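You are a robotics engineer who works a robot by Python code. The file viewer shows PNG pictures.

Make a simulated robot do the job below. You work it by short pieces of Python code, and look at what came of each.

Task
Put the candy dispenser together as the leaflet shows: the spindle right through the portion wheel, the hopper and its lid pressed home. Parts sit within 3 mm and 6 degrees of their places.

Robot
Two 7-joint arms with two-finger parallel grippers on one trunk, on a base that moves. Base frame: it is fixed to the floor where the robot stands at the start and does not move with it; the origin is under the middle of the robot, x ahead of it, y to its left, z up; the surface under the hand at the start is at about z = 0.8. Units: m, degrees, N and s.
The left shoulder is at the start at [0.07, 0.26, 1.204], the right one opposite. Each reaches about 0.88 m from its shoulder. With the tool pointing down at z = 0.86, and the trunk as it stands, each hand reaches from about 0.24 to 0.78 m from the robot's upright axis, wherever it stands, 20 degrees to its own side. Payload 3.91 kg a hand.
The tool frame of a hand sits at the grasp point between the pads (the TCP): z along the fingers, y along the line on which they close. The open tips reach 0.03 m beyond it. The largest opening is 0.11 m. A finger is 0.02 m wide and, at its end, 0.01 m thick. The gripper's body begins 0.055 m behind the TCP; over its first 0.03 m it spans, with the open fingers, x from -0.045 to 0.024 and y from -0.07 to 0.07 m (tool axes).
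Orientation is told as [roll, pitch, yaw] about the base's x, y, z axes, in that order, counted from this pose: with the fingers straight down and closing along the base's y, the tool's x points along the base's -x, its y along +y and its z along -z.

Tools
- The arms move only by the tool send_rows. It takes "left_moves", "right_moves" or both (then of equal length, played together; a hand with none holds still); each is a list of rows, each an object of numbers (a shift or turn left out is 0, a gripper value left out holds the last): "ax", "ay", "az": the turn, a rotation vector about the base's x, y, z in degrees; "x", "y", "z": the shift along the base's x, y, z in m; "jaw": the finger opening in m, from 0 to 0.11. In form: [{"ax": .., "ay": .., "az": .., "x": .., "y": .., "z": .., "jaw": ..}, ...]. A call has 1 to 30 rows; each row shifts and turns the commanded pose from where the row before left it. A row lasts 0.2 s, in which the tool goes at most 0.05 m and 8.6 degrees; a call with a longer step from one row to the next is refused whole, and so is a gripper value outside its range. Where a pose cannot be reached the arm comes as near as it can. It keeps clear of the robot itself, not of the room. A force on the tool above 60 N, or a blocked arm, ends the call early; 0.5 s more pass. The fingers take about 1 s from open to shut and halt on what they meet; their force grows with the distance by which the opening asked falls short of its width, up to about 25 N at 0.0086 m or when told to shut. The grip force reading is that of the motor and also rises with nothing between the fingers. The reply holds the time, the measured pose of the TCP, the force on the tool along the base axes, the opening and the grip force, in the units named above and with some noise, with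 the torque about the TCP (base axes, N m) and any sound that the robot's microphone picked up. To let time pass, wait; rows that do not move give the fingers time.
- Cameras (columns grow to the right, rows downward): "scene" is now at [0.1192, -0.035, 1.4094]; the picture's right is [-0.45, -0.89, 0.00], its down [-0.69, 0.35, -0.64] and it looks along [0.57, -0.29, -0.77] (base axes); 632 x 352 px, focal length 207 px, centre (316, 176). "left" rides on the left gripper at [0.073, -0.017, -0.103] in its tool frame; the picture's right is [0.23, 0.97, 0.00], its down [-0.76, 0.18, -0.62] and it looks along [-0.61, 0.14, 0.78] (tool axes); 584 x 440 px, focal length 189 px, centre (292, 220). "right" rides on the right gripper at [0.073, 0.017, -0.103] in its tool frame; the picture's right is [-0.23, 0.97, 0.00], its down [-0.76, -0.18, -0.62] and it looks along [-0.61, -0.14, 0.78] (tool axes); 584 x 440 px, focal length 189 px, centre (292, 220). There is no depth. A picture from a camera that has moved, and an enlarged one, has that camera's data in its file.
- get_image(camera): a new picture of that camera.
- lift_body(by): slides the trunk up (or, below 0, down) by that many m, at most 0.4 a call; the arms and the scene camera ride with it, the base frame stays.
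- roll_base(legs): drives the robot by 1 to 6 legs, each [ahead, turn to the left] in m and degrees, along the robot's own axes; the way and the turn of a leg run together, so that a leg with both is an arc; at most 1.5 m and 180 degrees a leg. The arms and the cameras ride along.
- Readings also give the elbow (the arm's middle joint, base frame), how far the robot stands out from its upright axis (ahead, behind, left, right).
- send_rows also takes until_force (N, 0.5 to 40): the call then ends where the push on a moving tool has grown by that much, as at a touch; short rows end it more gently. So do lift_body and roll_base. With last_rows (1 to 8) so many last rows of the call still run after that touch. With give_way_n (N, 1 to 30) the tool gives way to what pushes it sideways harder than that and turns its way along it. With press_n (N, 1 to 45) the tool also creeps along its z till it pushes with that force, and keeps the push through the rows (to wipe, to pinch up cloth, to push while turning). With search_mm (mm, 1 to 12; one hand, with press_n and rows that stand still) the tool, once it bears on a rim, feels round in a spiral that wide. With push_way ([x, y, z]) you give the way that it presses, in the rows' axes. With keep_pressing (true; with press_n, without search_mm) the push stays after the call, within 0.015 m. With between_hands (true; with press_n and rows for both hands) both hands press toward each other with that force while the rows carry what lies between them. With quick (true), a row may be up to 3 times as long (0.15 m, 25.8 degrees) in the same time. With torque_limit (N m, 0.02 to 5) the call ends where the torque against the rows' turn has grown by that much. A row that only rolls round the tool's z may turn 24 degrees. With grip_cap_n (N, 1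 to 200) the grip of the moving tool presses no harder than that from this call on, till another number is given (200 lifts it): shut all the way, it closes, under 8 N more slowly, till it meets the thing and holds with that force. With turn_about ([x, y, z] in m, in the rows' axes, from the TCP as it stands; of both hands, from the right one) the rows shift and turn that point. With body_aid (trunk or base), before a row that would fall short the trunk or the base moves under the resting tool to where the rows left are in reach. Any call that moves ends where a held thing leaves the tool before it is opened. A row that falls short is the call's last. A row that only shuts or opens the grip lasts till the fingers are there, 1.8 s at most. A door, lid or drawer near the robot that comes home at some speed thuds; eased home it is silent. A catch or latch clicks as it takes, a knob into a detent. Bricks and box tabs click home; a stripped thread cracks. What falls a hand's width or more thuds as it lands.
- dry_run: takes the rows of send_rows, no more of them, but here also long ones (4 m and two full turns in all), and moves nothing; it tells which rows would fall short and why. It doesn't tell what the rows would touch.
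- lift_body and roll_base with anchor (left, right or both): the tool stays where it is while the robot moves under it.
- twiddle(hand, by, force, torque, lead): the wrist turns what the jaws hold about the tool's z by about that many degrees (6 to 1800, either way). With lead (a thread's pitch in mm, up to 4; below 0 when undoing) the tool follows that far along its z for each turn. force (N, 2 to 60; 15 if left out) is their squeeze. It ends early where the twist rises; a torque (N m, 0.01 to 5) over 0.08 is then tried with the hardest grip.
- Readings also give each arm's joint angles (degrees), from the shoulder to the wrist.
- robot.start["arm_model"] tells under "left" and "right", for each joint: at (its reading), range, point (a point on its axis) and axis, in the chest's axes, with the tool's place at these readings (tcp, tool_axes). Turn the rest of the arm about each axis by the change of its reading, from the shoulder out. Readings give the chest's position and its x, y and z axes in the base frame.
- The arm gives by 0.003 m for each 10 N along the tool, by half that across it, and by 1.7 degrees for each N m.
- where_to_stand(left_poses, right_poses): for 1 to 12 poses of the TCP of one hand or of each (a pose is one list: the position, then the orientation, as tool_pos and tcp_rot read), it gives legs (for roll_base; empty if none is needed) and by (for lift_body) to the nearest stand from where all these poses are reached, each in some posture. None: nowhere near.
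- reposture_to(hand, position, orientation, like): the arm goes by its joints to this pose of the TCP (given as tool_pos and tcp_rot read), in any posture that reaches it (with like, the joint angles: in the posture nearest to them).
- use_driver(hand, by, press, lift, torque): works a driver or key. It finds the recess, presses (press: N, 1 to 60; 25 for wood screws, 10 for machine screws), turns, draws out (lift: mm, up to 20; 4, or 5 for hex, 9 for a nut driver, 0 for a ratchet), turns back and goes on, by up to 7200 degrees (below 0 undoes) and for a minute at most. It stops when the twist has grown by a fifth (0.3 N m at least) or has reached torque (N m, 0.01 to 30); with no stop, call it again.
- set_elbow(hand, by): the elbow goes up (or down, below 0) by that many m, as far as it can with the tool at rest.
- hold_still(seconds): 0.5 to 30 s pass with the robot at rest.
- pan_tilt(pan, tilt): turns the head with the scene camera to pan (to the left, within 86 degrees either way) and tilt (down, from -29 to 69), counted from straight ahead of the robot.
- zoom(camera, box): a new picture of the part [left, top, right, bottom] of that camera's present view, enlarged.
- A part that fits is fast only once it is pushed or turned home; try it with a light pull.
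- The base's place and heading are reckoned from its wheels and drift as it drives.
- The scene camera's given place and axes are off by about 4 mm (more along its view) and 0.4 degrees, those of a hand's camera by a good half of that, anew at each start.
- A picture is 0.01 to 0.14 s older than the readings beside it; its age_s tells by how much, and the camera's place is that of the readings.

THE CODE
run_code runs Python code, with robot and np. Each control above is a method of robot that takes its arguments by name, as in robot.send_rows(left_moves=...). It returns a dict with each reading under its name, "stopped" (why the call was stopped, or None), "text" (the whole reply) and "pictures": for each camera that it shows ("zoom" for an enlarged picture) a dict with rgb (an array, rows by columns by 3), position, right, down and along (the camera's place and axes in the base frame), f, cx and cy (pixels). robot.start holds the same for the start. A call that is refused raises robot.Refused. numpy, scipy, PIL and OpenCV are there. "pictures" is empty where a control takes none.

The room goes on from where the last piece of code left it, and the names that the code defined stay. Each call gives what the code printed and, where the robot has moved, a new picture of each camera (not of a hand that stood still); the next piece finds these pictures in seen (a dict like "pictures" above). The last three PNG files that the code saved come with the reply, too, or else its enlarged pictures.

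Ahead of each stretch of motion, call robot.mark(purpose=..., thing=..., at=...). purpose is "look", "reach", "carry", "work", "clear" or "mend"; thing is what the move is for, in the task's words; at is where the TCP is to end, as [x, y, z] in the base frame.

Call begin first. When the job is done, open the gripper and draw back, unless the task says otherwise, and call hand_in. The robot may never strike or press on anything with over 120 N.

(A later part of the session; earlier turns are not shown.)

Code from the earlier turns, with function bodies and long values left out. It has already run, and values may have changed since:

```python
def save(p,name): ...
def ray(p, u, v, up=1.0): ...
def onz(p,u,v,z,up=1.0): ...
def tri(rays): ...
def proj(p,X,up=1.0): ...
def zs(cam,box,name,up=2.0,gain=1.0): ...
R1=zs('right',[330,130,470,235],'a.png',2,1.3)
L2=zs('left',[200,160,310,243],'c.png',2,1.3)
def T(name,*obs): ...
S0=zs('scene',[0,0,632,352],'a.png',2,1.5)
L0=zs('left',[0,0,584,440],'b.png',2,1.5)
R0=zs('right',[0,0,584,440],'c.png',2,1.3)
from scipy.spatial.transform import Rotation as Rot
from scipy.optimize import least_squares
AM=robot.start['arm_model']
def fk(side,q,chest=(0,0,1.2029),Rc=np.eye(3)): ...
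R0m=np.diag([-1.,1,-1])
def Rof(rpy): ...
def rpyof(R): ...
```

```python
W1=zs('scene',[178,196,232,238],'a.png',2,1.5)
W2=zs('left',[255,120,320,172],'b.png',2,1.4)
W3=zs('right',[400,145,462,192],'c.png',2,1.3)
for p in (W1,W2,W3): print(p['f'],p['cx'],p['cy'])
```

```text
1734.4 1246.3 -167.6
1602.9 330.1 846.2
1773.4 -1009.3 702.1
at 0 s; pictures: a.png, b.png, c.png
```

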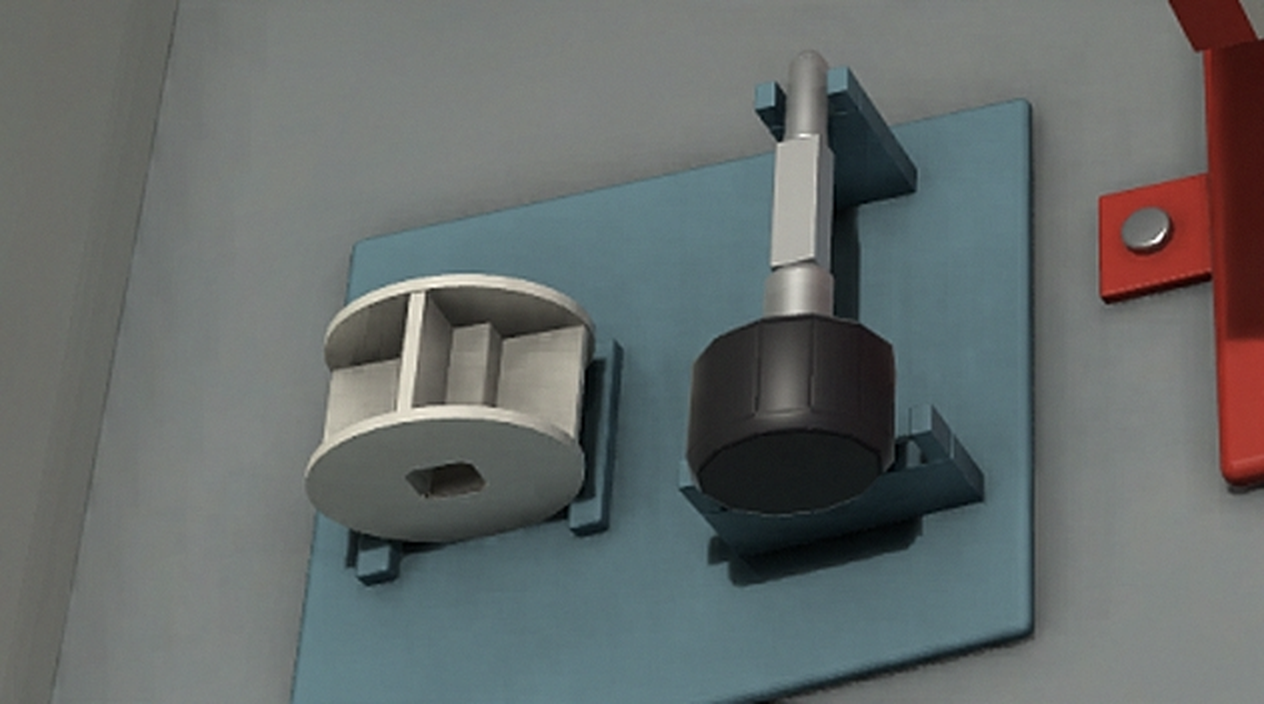

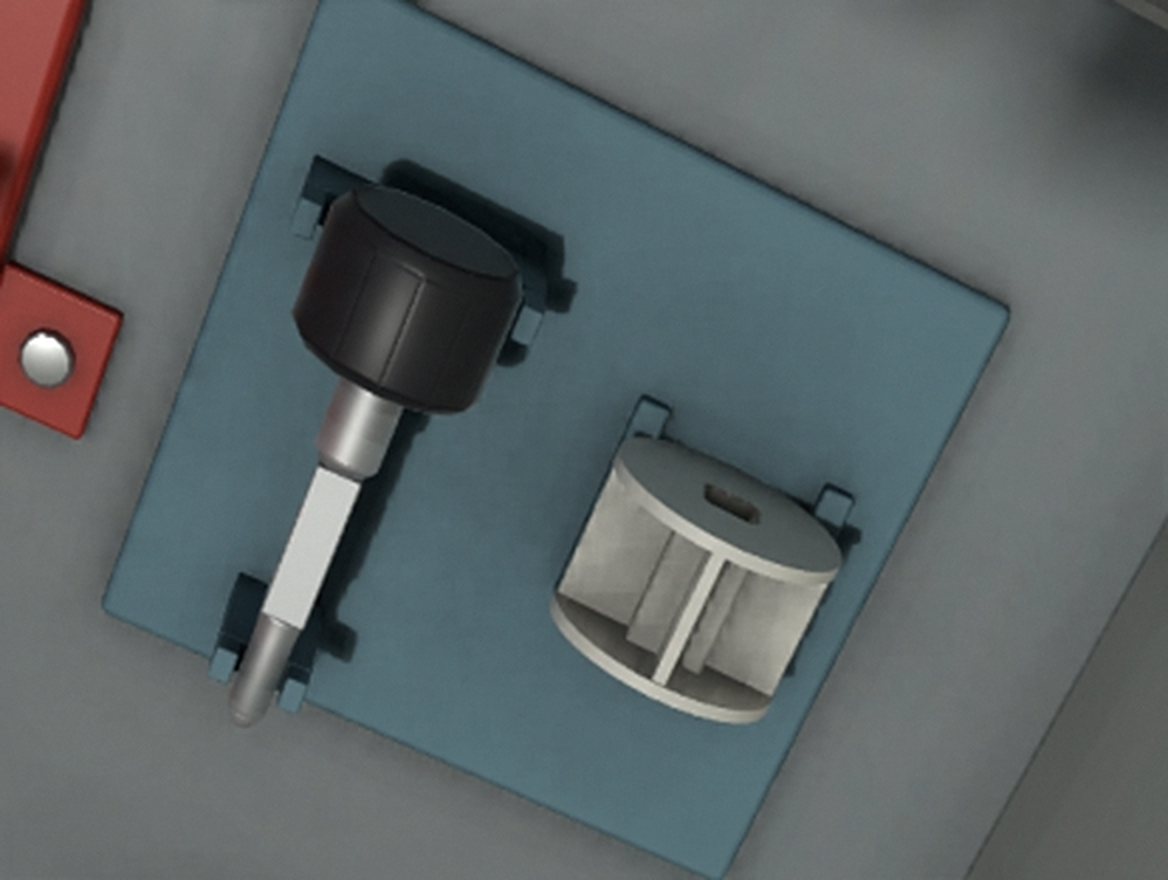

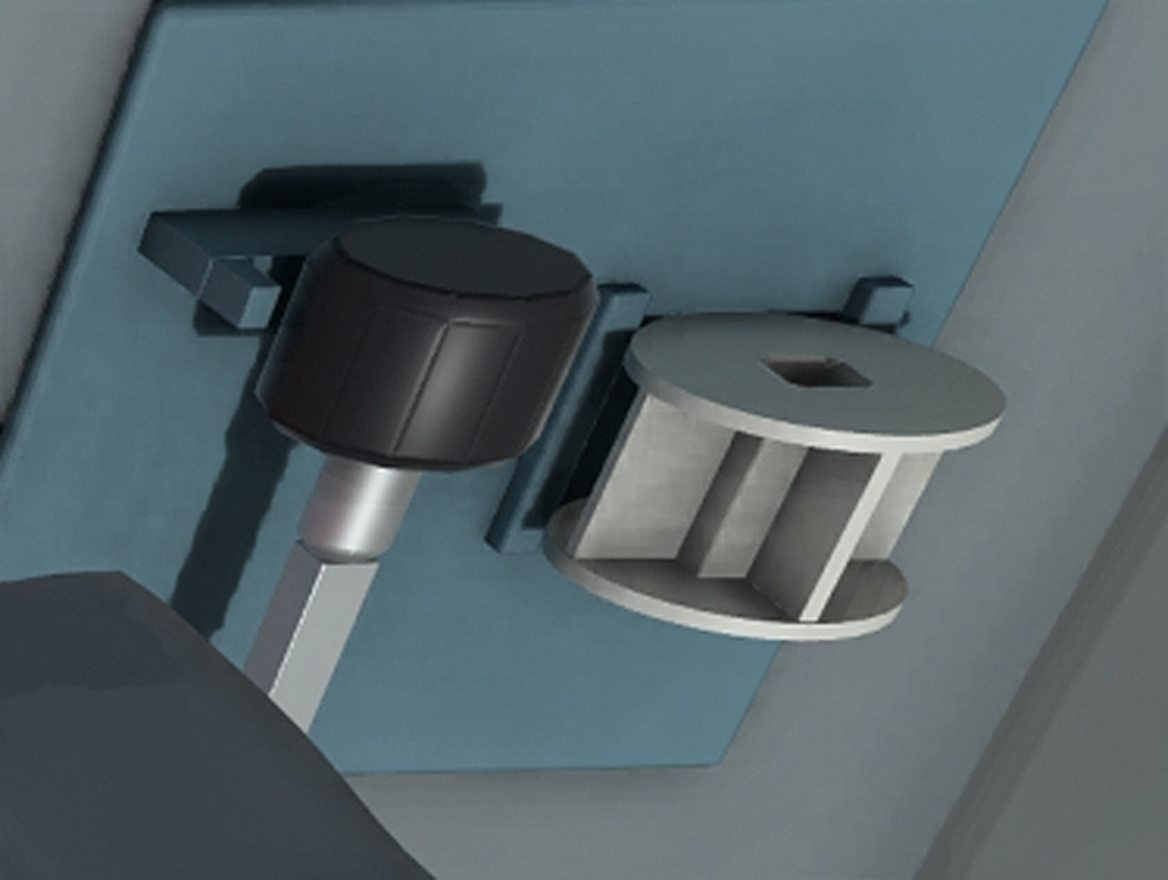

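```python
def Rz(a): return Rot.from_euler('z',a,degrees=True).as_matrix()
TH=-11.7
nn=np.array([np.cos(np.radians(TH)),np.sin(np.radians(TH)),0]); mm=np.array([-nn[1],nn[0],0]); zz=np.array([0,0,1.])
def nm(X): X=np.asarray(X); return np.stack([X@nn,X@mm,X[...,2]],-1)
def ik(side,pos,R,q0,chest=(0,0,1.2029),hd=0,w=0.002):
    rg=np.array(AM[side]['range']); q0=np.clip(q0,rg[:,0]+1e-3,rg[:,1]-1e-3)
    def f(q):
        t,Rt,p=fk(side,q,chest,Rz(hd))
        return np.r_[(t-pos)*10,Rot.from_matrix(Rt@R.T).as_rotvec()*2,w*np.radians(q-q0)]
    s=least_squares(f,q0,bounds=(rg[:,0],rg[:,1]))
    return s.x,np.linalg.norm(s.fun[:3])/10,np.degrees(np.linalg.norm(s.fun[3:6])/2)
qr=np.array(robot.start['right_joint angles']); ql=np.array(robot.start['left_joint angles'])
tg={'wheel':([0.555,0.165,0.872],Rof([0,0,TH])),'wheelup':([0.555,0.165,1.0],Rof([0,0,TH])),'house':([0.54,-0.027,0.978],Rof([0,0,TH])),
'knob':([0.51,0.107,0.865],Rof([0,-22,TH])),'ins':([0.42,-0.003,0.96],Rof([0,-22,TH])),'hop':([0.648,0.047,0.985],Rof([0,0,-60])),'lid':([0.388,-0.609,0.84],Rof([0,0,-60]))}
for hd in (0,6,10,14):
  for dz in (0,):
    print('heading',hd,dz)
    for k,(p,R) in tg.items():
        q,e,ea=ik('right',np.array(p),R,np.array([110,10,-90,70,-20,70,-120.]),(0,0,1.2029+dz),hd)
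        print('  ',k,np.round(q),round(e*1000,1),round(ea,1),nm(fk('right',q,(0,0,1.2029+dz),Rz(hd))[2][3]))
# left arm at wheel, elbow-up
for q0 in ([140,0,-146,90,-20,60,-170],[120,10,-120,90,-20,60,-150]):
    q,e,ea=ik('left',np.array([0.555,0.165,0.872]),Rof([0,0,TH]),np.array(q0,float)); print(np.round(q),e,ea,nm(fk('left',q)[2][3]))
print(robot.dry_run(right_moves=[dict(x=0.216,y=0.353,z=-0.2,az=-11.7),dict(z=-0.126)])['text'])
```

```text
heading 0 0
   wheel [  95.  -23. -121.   55.  -55.   20. -172.] 23.4 8.8 [ 0.4171 -0.0032  1.2155]
   wheelup [ 109.  -23. -116.   57.  -62.   31. -172.] 19.5 7.6 [ 0.4024 -0.005   1.3007]
   house [ 121.   -7. -138.   90.  -38.   31. -160.] 0.0 0.0 [ 0.4316 -0.1059  1.3751]
   knob [  93.  -23. -115.   73.  -73.  -11. -161.] 0.0 0.0 [ 0.4164 -0.0019  1.206 ]
   ins [ 125.  -18. -125.  120.  -53.   -4. -127.] 0.0 0.0 [ 0.3846 -0.0426  1.3915]
   hop [ 108.  -23. -147.   43.  -45.   55. -128.] 4.7 1.9 [ 0.4144 -0.0128  1.282 ]
   lid [ 114.   70. -147.  101.  -60.   -4. -172.] 25.3 13.0 [ 0.3349 -0.5522  1.2389]
heading 6 0
   wheel [  95.  -23. -126.   50.  -59.   27. -172.] 7.0 2.7 [0.4164 0.0393 1.2154]
   wheelup [ 110.  -23. -123.   53.  -64.   39. -172.] 4.3 1.7 [0.4015 0.0354 1.3031]
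   house [ 121.    1. -137.   97.  -41.   26. -158.] 0.0 0.0 [ 0.4609 -0.1107  1.3799]
   knob [ 104.  -23. -132.   85.  -56.   -1. -144.] 0.0 0.0 [0.4122 0.0359 1.2674]
   ins [ 124.  -13. -126.  126.  -55.   -6. -122.] 0.0 0.0 [ 0.4074 -0.0261  1.3912]
   hop [ 111.  -15. -147.   53.  -43.   51. -123.] 0.0 0.0 [ 0.4393 -0.01    1.3078]
   lid [ 119.   81. -147.  104.  -68.  -10. -172.] 30.2 14.9 [ 0.3346 -0.5555  1.2172]
heading 10 0
   wheel [ 102.  -23. -143.   58.  -41.   36. -155.] 0.0 0.0 [0.4149 0.063  1.2472]
   wheelup [ 119.  -22. -143.   67.  -34.   48. -148.] 0.0 0.0 [0.3918 0.0475 1.3496]
   house [ 121.    7. -136.  101.  -44.   23. -157.] 0.0 0.0 [ 0.4801 -0.1131  1.3812]
   knob [ 109.  -23. -140.   91.  -48.    1. -136.] 0.0 0.0 [0.406  0.0601 1.2923]
   ins [ 123.  -10. -126.  129.  -57.   -7. -118.] 0.0 0.0 [ 0.4217 -0.0131  1.3903]
   hop [ 112.   -9. -143.   61.  -46.   45. -123.] 0.0 0.0 [ 0.4613 -0.0161  1.3216]
   lid [ -48.  126.  -39.  101.    3.   12. -172.] 0.0 0.0 [ 0.4364 -0.4468  1.3253]
heading 14 0
   wheel [ 105.  -18. -145.   67.  -36.   34. -149.] 0.0 0.0 [0.4309 0.0697 1.267 ]
   wheelup [ 120.  -16. -141.   72.  -37.   43. -148.] 0.0 0.0 [0.4121 0.048  1.3601]
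   house [ 122.   12. -136.  106.  -46.   21. -156.] 0.0 0.0 [ 0.499  -0.115   1.3811]
   knob [ 109.  -19. -141.   95.  -48.   -1. -133.] 0.0 0.0 [0.4198 0.0709 1.2976]
   ins [ 123.   -7. -127.  133.  -59.   -9. -113.] 0.0 0.0 [0.435  0.0017 1.3889]
   hop [ 114.   -2. -140.   67.  -49.   40. -123.] 0.0 0.0 [ 0.4829 -0.022   1.3319]
   lid [ -45.  124.  -48.  102.    8.   12. -172.] 0.0 0.0 [ 0.4544 -0.4317  1.3243]
[ 113.    1. -147.  102.  -37.    6. -172.] 0.03207026582458692 17.150738076850203 [0.369  0.3308 1.3272]
[ 113.    1. -147.  102.  -37.    6. -172.] 0.032070103716445086 17.15076293667276 [0.369  0.3308 1.3272]
right hand would fall short: row 1, 2 (row 1: the arm would meet the other arm; short by 0.191 m and 5.0 degrees; no clear posture reaches the last pose from here; it does with the tool turned by [15.0, -3.0, 0.0] degrees about the base axes; with body_aid the robot looks for a place from which the rows are in reach)
at 0 s; pictures: scene
```

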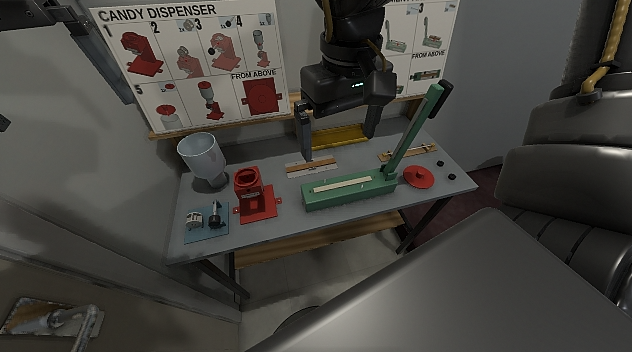

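```python
def ikm(side,pos,R,q0,chest=(0,0,1.2029),hd=0):
    # IK with best margin to joint limits
    rg=np.array(AM[side]['range']); q0=np.clip(q0,rg[:,0]+1e-3,rg[:,1]-1e-3)
    def f(q):
        t,Rt,p=fk(side,q,chest,Rz(hd))
        mg=np.minimum(q-rg[:,0],rg[:,1]-q)
        return np.r_[(t-pos)*30,Rot.from_matrix(Rt@R.T).as_rotvec()*6,0.02*np.exp(-mg/12),0.0005*np.radians(q-q0)]
    s=least_squares(f,q0,bounds=(rg[:,0],rg[:,1]))
    return s.x,np.linalg.norm(s.fun[:3])/30,np.degrees(np.linalg.norm(s.fun[3:6])/6)
for hd in (14,18,22):
  for dz in (0,):
    print('heading',hd,dz)
    for k,(p,R) in tg.items():
        if k=='lid': R=Rof([0,0,-120])
        q,e,ea=ikm('right',np.array(p),R,np.array([110,10,-90,70,-20,70,-120.]),(0,0,1.2029+dz),hd)
        print('  ',k,np.round(q),round(e*1000,1),round(ea,1),nm(fk('right',q,(0,0,1.2029+dz),Rz(hd))[2][3]))
for tgt in ([0.40,0.02,1.56],[0.36,0.0,1.58],[0.36,0.04,1.58]):
    q,e,ea=ik('left',np.array(tgt),Rof([0,0,0]),np.array([165,-12,-142,55,-26,105,-165.])); P=fk('left',q)[2]
    print(np.round(q),e,ea,P[3],nm(fk('left',q,(0,0,1.2029),Rz(18))[2][3]),nm(Rz(18)@np.array(tgt)))
    print([round(float(nm(fk('left',ql+(q-ql)*s)[2][3])[1]),3) for s in np.linspace(0,1,6)])
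```

```text
heading 14 0
   wheel [ 100.  -15. -132.   62.  -52.   28. -161.] 0.0 0.0 [0.4469 0.0587 1.2422]
   wheelup [ 115.  -13. -130.   69.  -54.   39. -158.] 0.0 0.0 [0.4309 0.0421 1.3387]
   house [ 118.   16. -128.  105.  -55.   19. -159.] 0.0 0.0 [ 0.5142 -0.1291  1.3577]
   knob [ 100.  -10. -124.   93.  -68.   -9. -142.] 0.0 0.0 [0.4645 0.0384 1.2469]
   ins [ 120.   -6. -124.  133.  -64.   -9. -113.] 0.0 0.0 [ 0.4479 -0.0042  1.3764]
   hop [ 109.    1. -128.   62.  -64.   33. -133.] 0.0 0.0 [ 0.4961 -0.0287  1.3065]
   lid [   5.  106.  -56.  100.  -38.    8. -131.] 0.0 0.0 [ 0.3456 -0.5342  1.2826]
heading 18 0
   wheel [ 100.   -8. -130.   69.  -53.   23. -159.] 0.0 0.0 [0.4706 0.0597 1.2489]
   wheelup [ 115.   -7. -129.   75.  -55.   35. -156.] 0.0 0.0 [0.4533 0.0415 1.3455]
   house [ 117.   22. -126.  109.  -58.   16. -157.] 0.0 0.0 [ 0.5336 -0.1314  1.3518]
   knob [ 101.   -7. -126.   98.  -67.  -10. -137.] 0.0 0.0 [0.476  0.0521 1.2554]
   ins [ 121.   -4. -126.  137.  -63.  -10. -109.] 0.0 0.0 [0.4532 0.0158 1.381 ]
   hop [ 110.    8. -127.   70.  -64.   30. -129.] 0.0 0.0 [ 0.517  -0.0355  1.3152]
   lid [  18.  108.  -73.  101.  -34.    9. -132.] 0.0 0.0 [ 0.3549 -0.5214  1.2917]
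heading 22 0
   wheel [ 101.   -2. -129.   75.  -54.   20. -156.] 0.0 0.0 [0.493  0.0615 1.2527]
   wheelup [ 116.   -1. -127.   80.  -56.   31. -154.] 0.0 0.0 [0.475  0.0419 1.3499]
   house [ 118.   28. -126.  113.  -61.   14. -155.] 0.0 0.0 [ 0.5509 -0.1321  1.3466]
   knob [ 102.   -3. -128.  102.  -66.  -11. -133.] 0.0 0.0 [0.4877 0.066  1.2613]
   ins [ 122.   -2. -129.  141.  -62.  -11. -104.] 0.0 0.0 [0.4556 0.038  1.3862]
   hop [ 111.   15. -127.   77.  -64.   27. -126.] 0.0 0.0 [ 0.5361 -0.0403  1.3211]
   lid [  21.  111.  -85.  101.  -26.   10. -131.] 0.0 0.0 [ 0.3739 -0.5005  1.3056]
[ 167.   -9. -145.   44.   -0.  115. -144.] 0.012534924088602475 4.578689288115861 [0.1788 0.1809 1.5579] [0.0656 0.2457 1.5579] [0.3375 0.2156 1.56  ]
[0.296, 0.28, 0.263, 0.247, 0.23, 0.213]
[ 170.   -8. -138.   46.    1.  115. -137.] 0.017255539001566574 6.3869135181821575 [0.1571 0.1845 1.5646] [0.0451 0.2381 1.5646] [0.3127 0.1784 1.58  ]
[0.296, 0.28, 0.263, 0.246, 0.229, 0.213]
[ 170.   -3. -138.   50.    8.  115. -131.] 0.015049315994198837 5.844849861883826 [0.158  0.2192 1.5699] [0.0287 0.2687 1.5699] [0.2929 0.2131 1.58  ]
[0.296, 0.287, 0.277, 0.267, 0.257, 0.247]
at 0 s; pictures: none, as the robot has not moved
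```

```python
H1=zs('scene',[222,162,276,202],'a.png',2,1.6)
H2=zs('left',[194,116,256,174],'b.png',2,1.4)
H3=zs('scene',[160,126,240,198],'c.png',2,1.5)
```

```text
at 0 s; pictures: a.png, b.png, c.png
```

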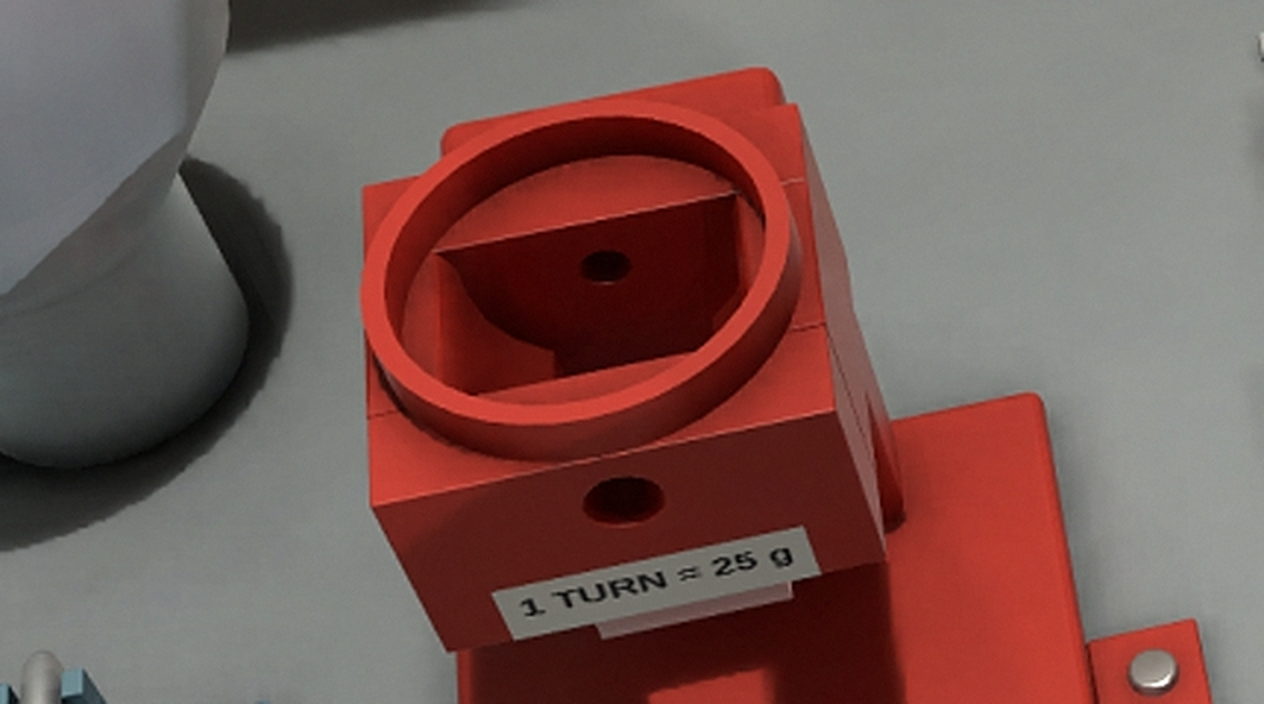

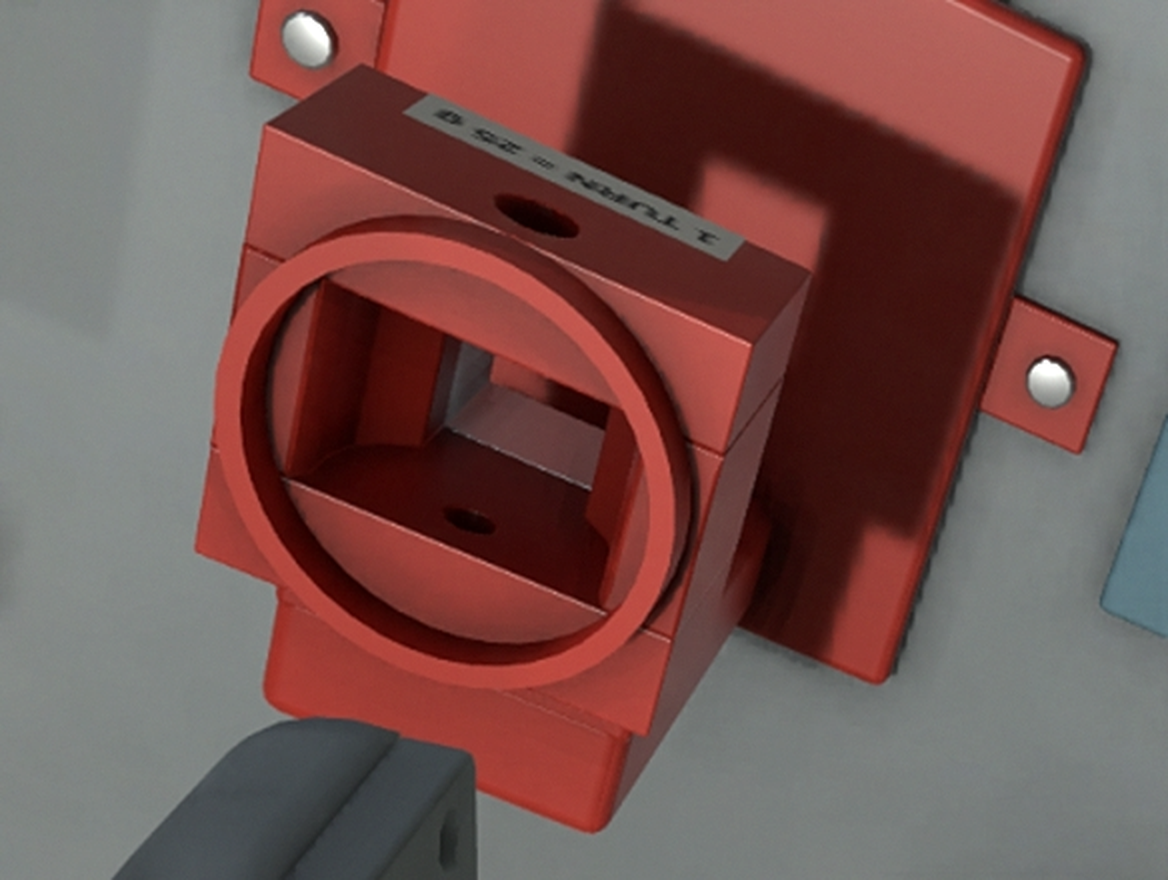

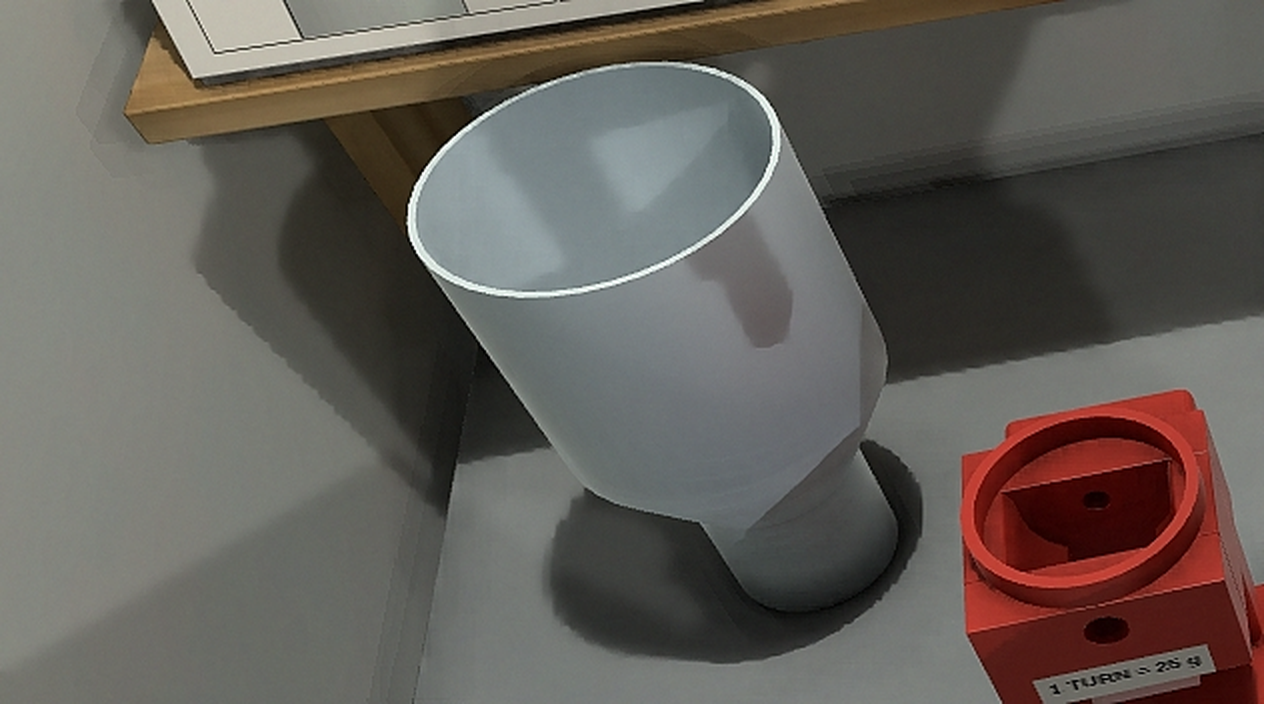

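```python
qL=np.array([167,-7,-143,58,-8,100,-150.])
t,R,P=fk('left',qL); print(t,rpyof(R),P[3])
t16,R16,P16=fk('left',qL,(0,0,1.2029),Rz(16)); print(nm(t16),nm(P16))
qL,e,ea=ik('left',np.array([0.42,0.03,1.52]),Rof([0,-10,0]),qL); print(qL,e,ea)
t16,R16,P16=fk('left',qL,(0,0,1.2029),Rz(16)); print(nm(t16),nm(P16))
for s in np.linspace(0,1,5):
    t,R,P=fk('left',ql+(qL-ql)*s); print(nm(t),nm(P[3]),rpyof(R))
# housing geometry from the two views
for nme,a,b in [('top FL',(373,506),(751,346)),('top FR',(834,411),(264,126)),('top BL',(362,187),(647,734)),('top BR',(797,103),(196,549)),('pk BL',(437,253),(605,614)),('pk BR',(735,194),(285,478)),('fhole',(624,500),(538,216)),('bhole',(605,267),(469,520)),('seamFL',(368,418),(724,455)),('seamFR',(824,324),(246,246)),('seamBR',(805,180),(213,445)),('botFL',(447,652),(812,272)),('botFR',(886,560),(362,64))]:
    x,e=tri([ray(H1,*a,2),ray(H2,*b,2)]); print(nme,nm(x),np.round(np.array(e)*1000,1))
```

```text
[0.4262 0.0095 1.4948] [-7.5696 -3.6674  0.6835] [0.1779 0.1956 1.5611]
[0.3729 0.2066 1.4948] [[-0.0255  0.1988  1.203 ]
 [-0.0592  0.2628  1.203 ]
 [-0.0303  0.2624  1.3128]
 [ 0.0666  0.2559  1.5611]
 [ 0.2763  0.2238  1.6602]
 [ 0.3504  0.2228  1.6828]
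 [ 0.3569  0.2181  1.6284]]
[ 166.336    -6.3104 -147.       52.2625   28.4489  106.3623 -119.7994] 5.279871309919845e-07 0.00026454439773425945
[0.3579 0.2218 1.52  ] [[-0.0255  0.1988  1.203 ]
 [-0.0592  0.2628  1.203 ]
 [-0.0297  0.2643  1.3126]
 [ 0.0686  0.264   1.5605]
 [ 0.2698  0.2484  1.6792]
 [ 0.3286  0.2064  1.7071]
 [ 0.3371  0.2109  1.6529]]
[0.4036 0.2139 1.2965] [0.1214 0.2965 1.5665] [0.0158 0.0993 0.0966]
[0.4226 0.1662 1.3549] [0.126  0.2811 1.566 ] [-5.8463  0.4206  0.9906]
[0.4258 0.1338 1.4145] [0.1304 0.2657 1.5648] [-7.404  -0.3006  0.4266]
[0.418  0.1172 1.4699] [0.1347 0.2503 1.563 ] [-5.065  -3.4296 -0.2029]
[0.4052 0.1145 1.52  ] [0.1387 0.2349 1.5605] [-0.0001 -9.9997 -0.    ]
top FL [0.5021 0.1194 0.9462] [1.6 1.6]
top FR [0.5016 0.048  0.9472] [1.8 1.8]
top BL [0.5684 0.1196 0.9479] [1.6 1.6]
top BR [0.5686 0.048  0.9478] [1.5 1.5]
pk BL [0.5526 0.1085 0.9456] [1.6 1.6]
pk BR [0.5508 0.0594 0.9483] [2. 2.]
fhole [0.5014 0.0838 0.9356] [1.4 1.4]
bhole [0.5511 0.0838 0.936 ] [1.7 1.7]
seamFL [0.5196 0.1197 0.9467] [1.6 1.6]
seamFR [0.5195 0.0481 0.9472] [1.6 1.6]
seamBR [0.5509 0.0482 0.9479] [1.6 1.6]
botFL [0.5017 0.1196 0.9054] [1.5 1.5]
botFR [0.5015 0.048  0.9055] [1.7 1.7]
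at 0 s; pictures: none, as the robot has not moved
```

```python
qL=np.array([167,-7,-143,53,-3,104,-148.])
t,R,P=fk('left',qL); print(t,rpyof(R))
def show(r,h='right'):
    print('t',r['clock'],'stopped',r['stopped'])
    p=np.array(r[h+'_tool_pos']); print(h,'pos',p,'nm',nm(p),'rot',r[h+'_tcp_rot'],'F',r[h+'_contact_force'],'T',r[h+'_torque'],'w',r[h+'_width'],'g',r[h+'_gripper_force'])
    print('  q',r[h+'_joint angles'],'elbow nm',nm(np.array(r[h+'_elbow'])),'chest',r['chest position'],r['robot x, y, heading'])
    for l in r['text'].split('\n'):
        if not any(l.startswith(k) for k in ('clock','left_','right_','trunk','robot x','stands','chest','head pan')): print('  >',l)
robot.mark(purpose='clear',thing='left hand, out of the way of the right arm and the wall',at=[float(v) for v in t])
r=robot.reposture_to(hand='left',position=[float(v) for v in t],orientation=[float(v) for v in rpyof(R)],like=[float(v) for v in qL])
show(r,'left')
```

```text
[0.4177 0.0117 1.52  ] [-7.3687 -5.1802 -2.1379]
t 2.0 stopped None
left pos [0.4172 0.0123 1.5195] nm [0.406  0.0966 1.5195] rot [-7.5, -5.2, -2.1] F [0.2, -0.6, 0.2] T [0.0, 0.02, 0.03] w 0.11 g 0.0
  q [166.6, -6.1, -142.3, 53.7, 1.5, 103.4, -143.3] elbow nm [0.1354 0.2336 1.5657] chest [0.0008, -0.0001, 1.2032] [-0.0017, 0.0011, 0.1]
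at 2 s; pictures: scene, left
```

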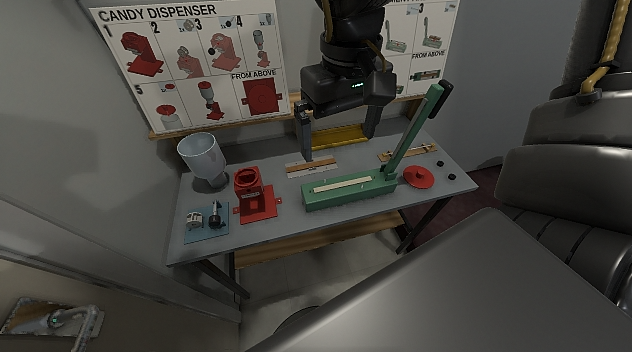

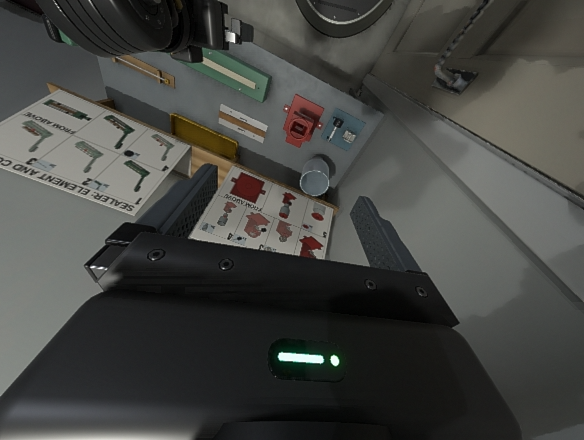

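```python
L3=zs('left',[270,85,390,205],'a.png',2,1.4)
L4=zs('left',[280,145,350,205],'b.png',2,1.4)
G1=zs('scene',[280,0,420,165],'c.png',2,1.8)
```

```text
at 2 s; pictures: a.png, b.png, c.png
```

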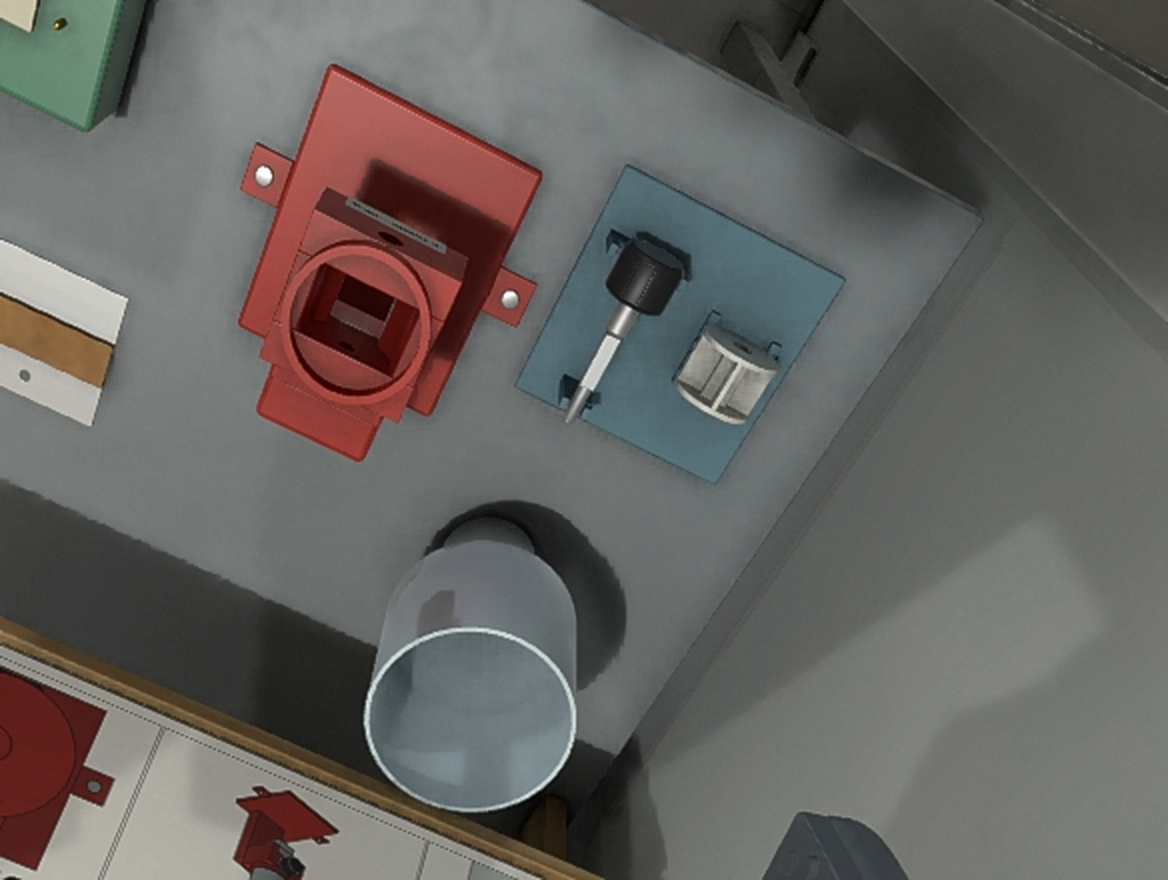

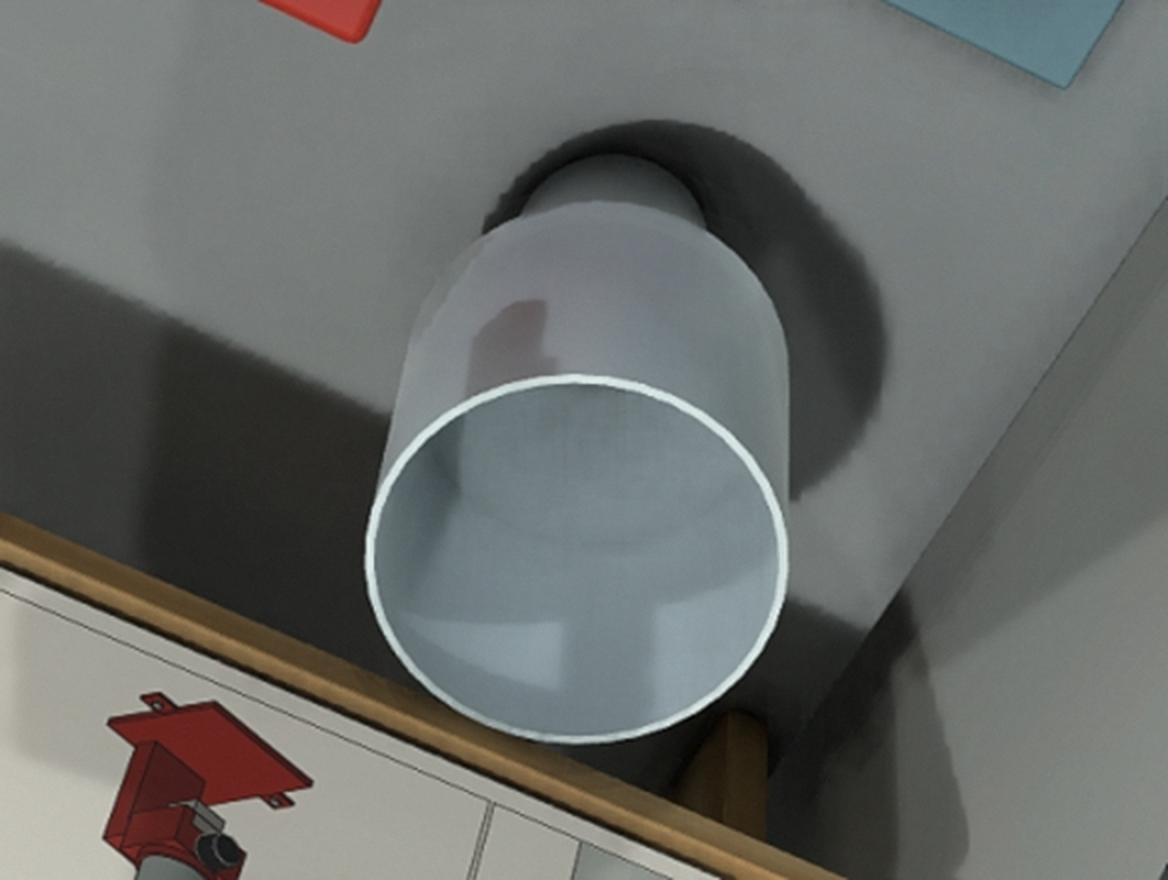

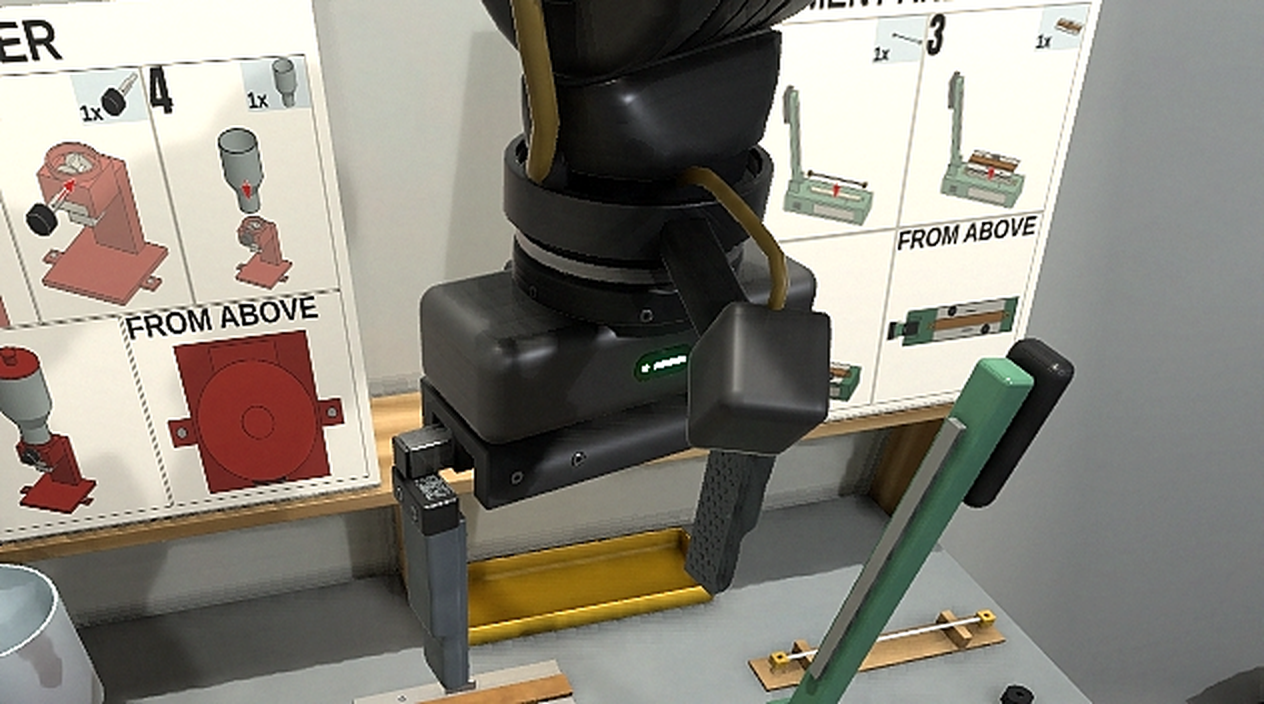

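```python
from scipy import ndimage as ndi
def gray(p): return np.asarray(p['rgb']).astype(float).mean(2)
def circ(c,r,n=120,ax=(np.array([1.,0,0]),np.array([0,1.,0])),a0=0,a1=360):
    a=np.radians(np.linspace(a0,a1,n,endpoint=(a1-a0<360)))
    return np.array(c)+r*np.cos(a)[:,None]*ax[0]+r*np.sin(a)[:,None]*ax[1]
def ridge_pts(p,X,w=10,sig=1.0):
    g=ndi.gaussian_filter(gray(p),sig); uv=proj(p,X); t=np.gradient(uv,axis=0); t/=np.linalg.norm(t,axis=1)[:,None]; nr=np.stack([t[:,1],-t[:,0]],1)
    s=np.arange(-w,w+.01,0.25); out=[]
    for a,b in zip(uv,nr):
        pts=a+s[:,None]*b; v=ndi.map_coordinates(g,[pts[:,1],pts[:,0]],order=1)
        rr=v-0.5*(np.roll(v,14)+np.roll(v,-14)); rr[:14]=-99; rr[-14:]=-99
        i=np.argmax(rr); 
        if rr[i]>10: out.append(pts[i])
    return np.array(out)
c=np.array([0.6964,0.0726,0.9936]); rr=0.054
views=[L2,L4,H3]
for it,w in enumerate((22,12,7)):
    obs=[ridge_pts(p,circ(c,rr),w) for p in views]
    def f(x):
        res=[]
        for p,o in zip(views,obs):
            Q=np.array([onz(p,u,v,x[2]) for u,v in o]); res.append((np.linalg.norm(Q[:,:2]-x[:2],axis=1)-x[3])*1000)
        return np.concatenate(res)
    s=least_squares(f,np.r_[c,rr],loss='soft_l1',x_scale=0.001); c=s.x[:3]; rr=s.x[3]; print(nm(c),rr,np.std(s.fun),[len(o) for o in obs])
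for p,o in zip(views,obs):
    Q=np.array([onz(p,u,v,c[2]) for u,v in o]); s=least_squares(lambda x:(np.linalg.norm(Q[:,:2]-x[:2],axis=1)-x[2])*1000,[c[0],c[1],rr],loss='soft_l1',x_scale=.001); print(nm(np.r_[s.x[:2],0]),s.x[2],np.std(s.fun))
# ledge front-top edge: line along m
def line_nz(obs):
    A=[];b=[]
    for p,u,v in obs:
        o,d=ray(p,u,v,2); o=nm(o); d=nm(d); k=np.array([d[2],-d[0]]); k/=np.linalg.norm(k); A.append(k); b.append(k@o[[0,2]])
    x=np.linalg.lstsq(np.array(A),np.array(b),rcond=None)[0]; return x,(np.array(A)@x-b)*1000
print(line_nz([(L4,0,535),(L4,700,845),(L2,0,630),(L2,700,840),(H3,125,115),(H3,600,35)]))
print(line_nz([(L4,0,513),(L4,800,858),(L2,0,608),(L2,800,858),(H3,146,143),(H3,600,68)]))
print('hopper foot',[nm(onz(H3,u,v,0.8,2)) for u,v in [(752,597),(800,612),(860,595),(897,540)]])
print('table left edge',[nm(onz(L3,u,v,0.8,2)) for u,v in [(980,214),(618,752)]],[nm(onz(H3,u,v,0.8,2)) for u,v in [(413,690),(457,465)]])
```

```text
[0.6782 0.2132 0.9884] 0.053126286852699926 1.585084635296641 [120, 120, 120]
[0.6784 0.2131 0.9883] 0.05310456603373833 1.6080836927945084 [120, 120, 120]
[0.6787 0.2129 0.9881] 0.05311635333370093 1.2846635049996658 [120, 120, 100]
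[0.6791 0.213  0.    ] 0.05330866502041902 0.1421484884383129
[0.6787 0.212  0.    ] 0.052992600175855324 0.10285355202877225
[0.6768 0.2158 0.    ] 0.052980748318578456 0.37994480865373087
(array([0.7339, 0.9959]), array([-0.1241,  1.7751,  0.4639, -3.5113, -0.265 ,  1.722 ]))
(array([0.735 , 0.9846]), array([-0.2138, -0.595 ,  2.0651, -0.4743, -0.9797,  0.1668]))
hopper foot [array([0.6577, 0.239 , 0.8   ]), array([0.6458, 0.2214, 0.8   ]), array([0.6481, 0.2   , 0.8   ]), array([0.6716, 0.1867, 0.8   ])]
table left edge [array([0.4069, 0.3476, 0.8   ]), array([0.7576, 0.3489, 0.8   ])] [array([0.6458, 0.3551, 0.8   ]), array([0.7557, 0.3544, 0.8   ])]
at 2 s; pictures: none, as the robot has not moved
```

```python
robot.mark(purpose='reach',thing='portion wheel',at=[0.555,0.165,0.872])
r=robot.roll_base(legs=[[0,16]])
show(r); show(r,'left')
```

```text
t 3.5 stopped None
right pos [ 0.3767 -0.0884  1.1973] nm [ 0.3868 -0.0102  1.1973] rot [0.2, -0.1, 16.2] F [-0.9, -0.6, -1.2] T [0.03, -0.01, 0.05] w 0.1101 g 0.0
  q [142.6, 32.5, -96.8, 134.2, -71.7, 46.4, -163.2] elbow nm [ 0.4506 -0.2583  1.4701] chest [0.0006, -0.001, 1.2053] [0.0012, -0.002, 16.3]
t 3.5 stopped None
left pos [0.3979 0.1254 1.5201] nm [0.3642 0.2035 1.5201] rot [-7.5, -5.2, 14.1] F [0.1, -0.2, 0.3] T [0.06, 0.01, 0.02] w 0.11 g 0.0
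  q [166.6, -6.0, -142.3, 53.9, 1.5, 103.3, -143.3] elbow nm [0.0638 0.2661 1.5629] chest [0.0006, -0.001, 1.2053] [0.0012, -0.002, 16.3]
at 4 s; pictures: scene, right, left
```

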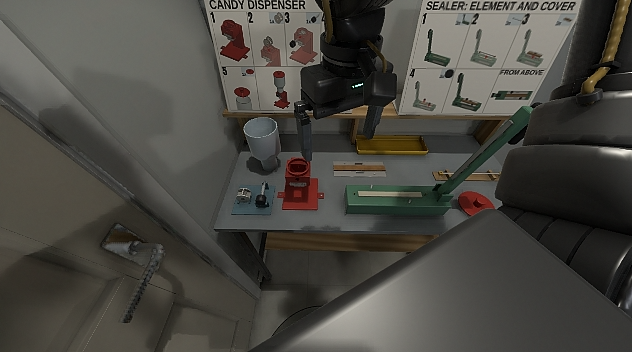

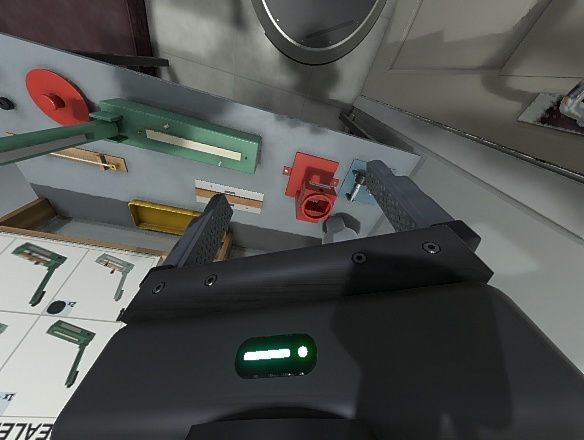

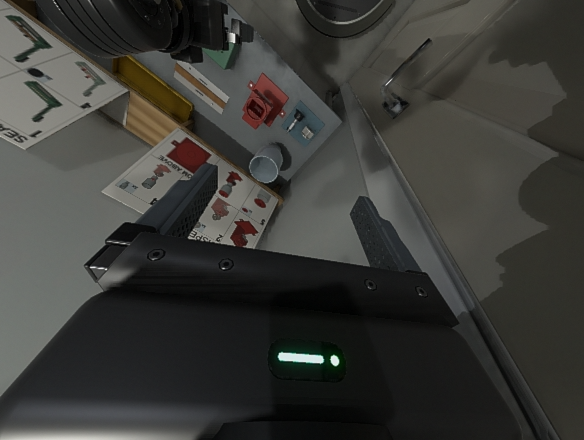

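```python
R3=zs('right',[275,145,365,230],'a.png',2,1.3)
S3=zs('scene',[225,150,330,220],'b.png',2,1.6)
g=robot.get_image(camera='right'); print(g.keys(), g['text'])
def camR(p): return np.array([p['right'],p['down'],p['along']]).T
for p in (R1,R3,g['pictures']['right']): print(p['position'],camR(p).T)
# mount from the arm model at start
Rt=np.array(AM['right']['tool_axes']).T; tt=np.array(AM['right']['tcp'])+np.array(robot.start['chest position'])
Rc=np.array(robot.start['chest axes']).T
print((Rc@Rt).T@(R1['position']-tt)); print(((Rc@Rt).T@camR(R1)).T)
Rt2=Rof(r['right_tcp_rot']); print(Rt2.T@(R3['position']-np.array(r['right_tool_pos']))); print((Rt2.T@camR(R3)).T)
p0=np.array(r['right_tool_pos']); d=nn*0.51+mm*0.274+zz*0.96-p0
print(robot.dry_run(right_moves=[dict(x=d[0],y=d[1],z=d[2],az=TH-16.2),dict(z=-0.09)])['text'])
```

```text
dict_keys(['stopped', 'text', 'taken', 'pictures']) taken
[ 0.2641 -0.1718  1.3017] [[ 0.2257  0.9742  0.004 ]
 [ 0.7602 -0.1786  0.6246]
 [ 0.6092 -0.1379 -0.7809]]
[ 0.3026 -0.0924  1.3015] [[-0.0541  0.9985  0.0037]
 [ 0.7803  0.0399  0.6241]
 [ 0.6231  0.0367 -0.7813]]
[ 0.3026 -0.0924  1.3015] [[-0.0541  0.9985  0.0037]
 [ 0.7803  0.0399  0.6241]
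 [ 0.6231  0.0367 -0.7813]]
[ 0.0741  0.017  -0.1044]
[[-0.2258  0.9742 -0.0013]
 [-0.7616 -0.1772 -0.6233]
 [-0.6075 -0.1398  0.7819]]
[ 0.0721  0.0172 -0.1043]
[[-0.2266  0.974   0.0001]
 [-0.7615 -0.1772 -0.6234]
 [-0.6072 -0.1413  0.7819]]
every row is in reach
at 4 s; pictures: scene, a.png, b.png
```

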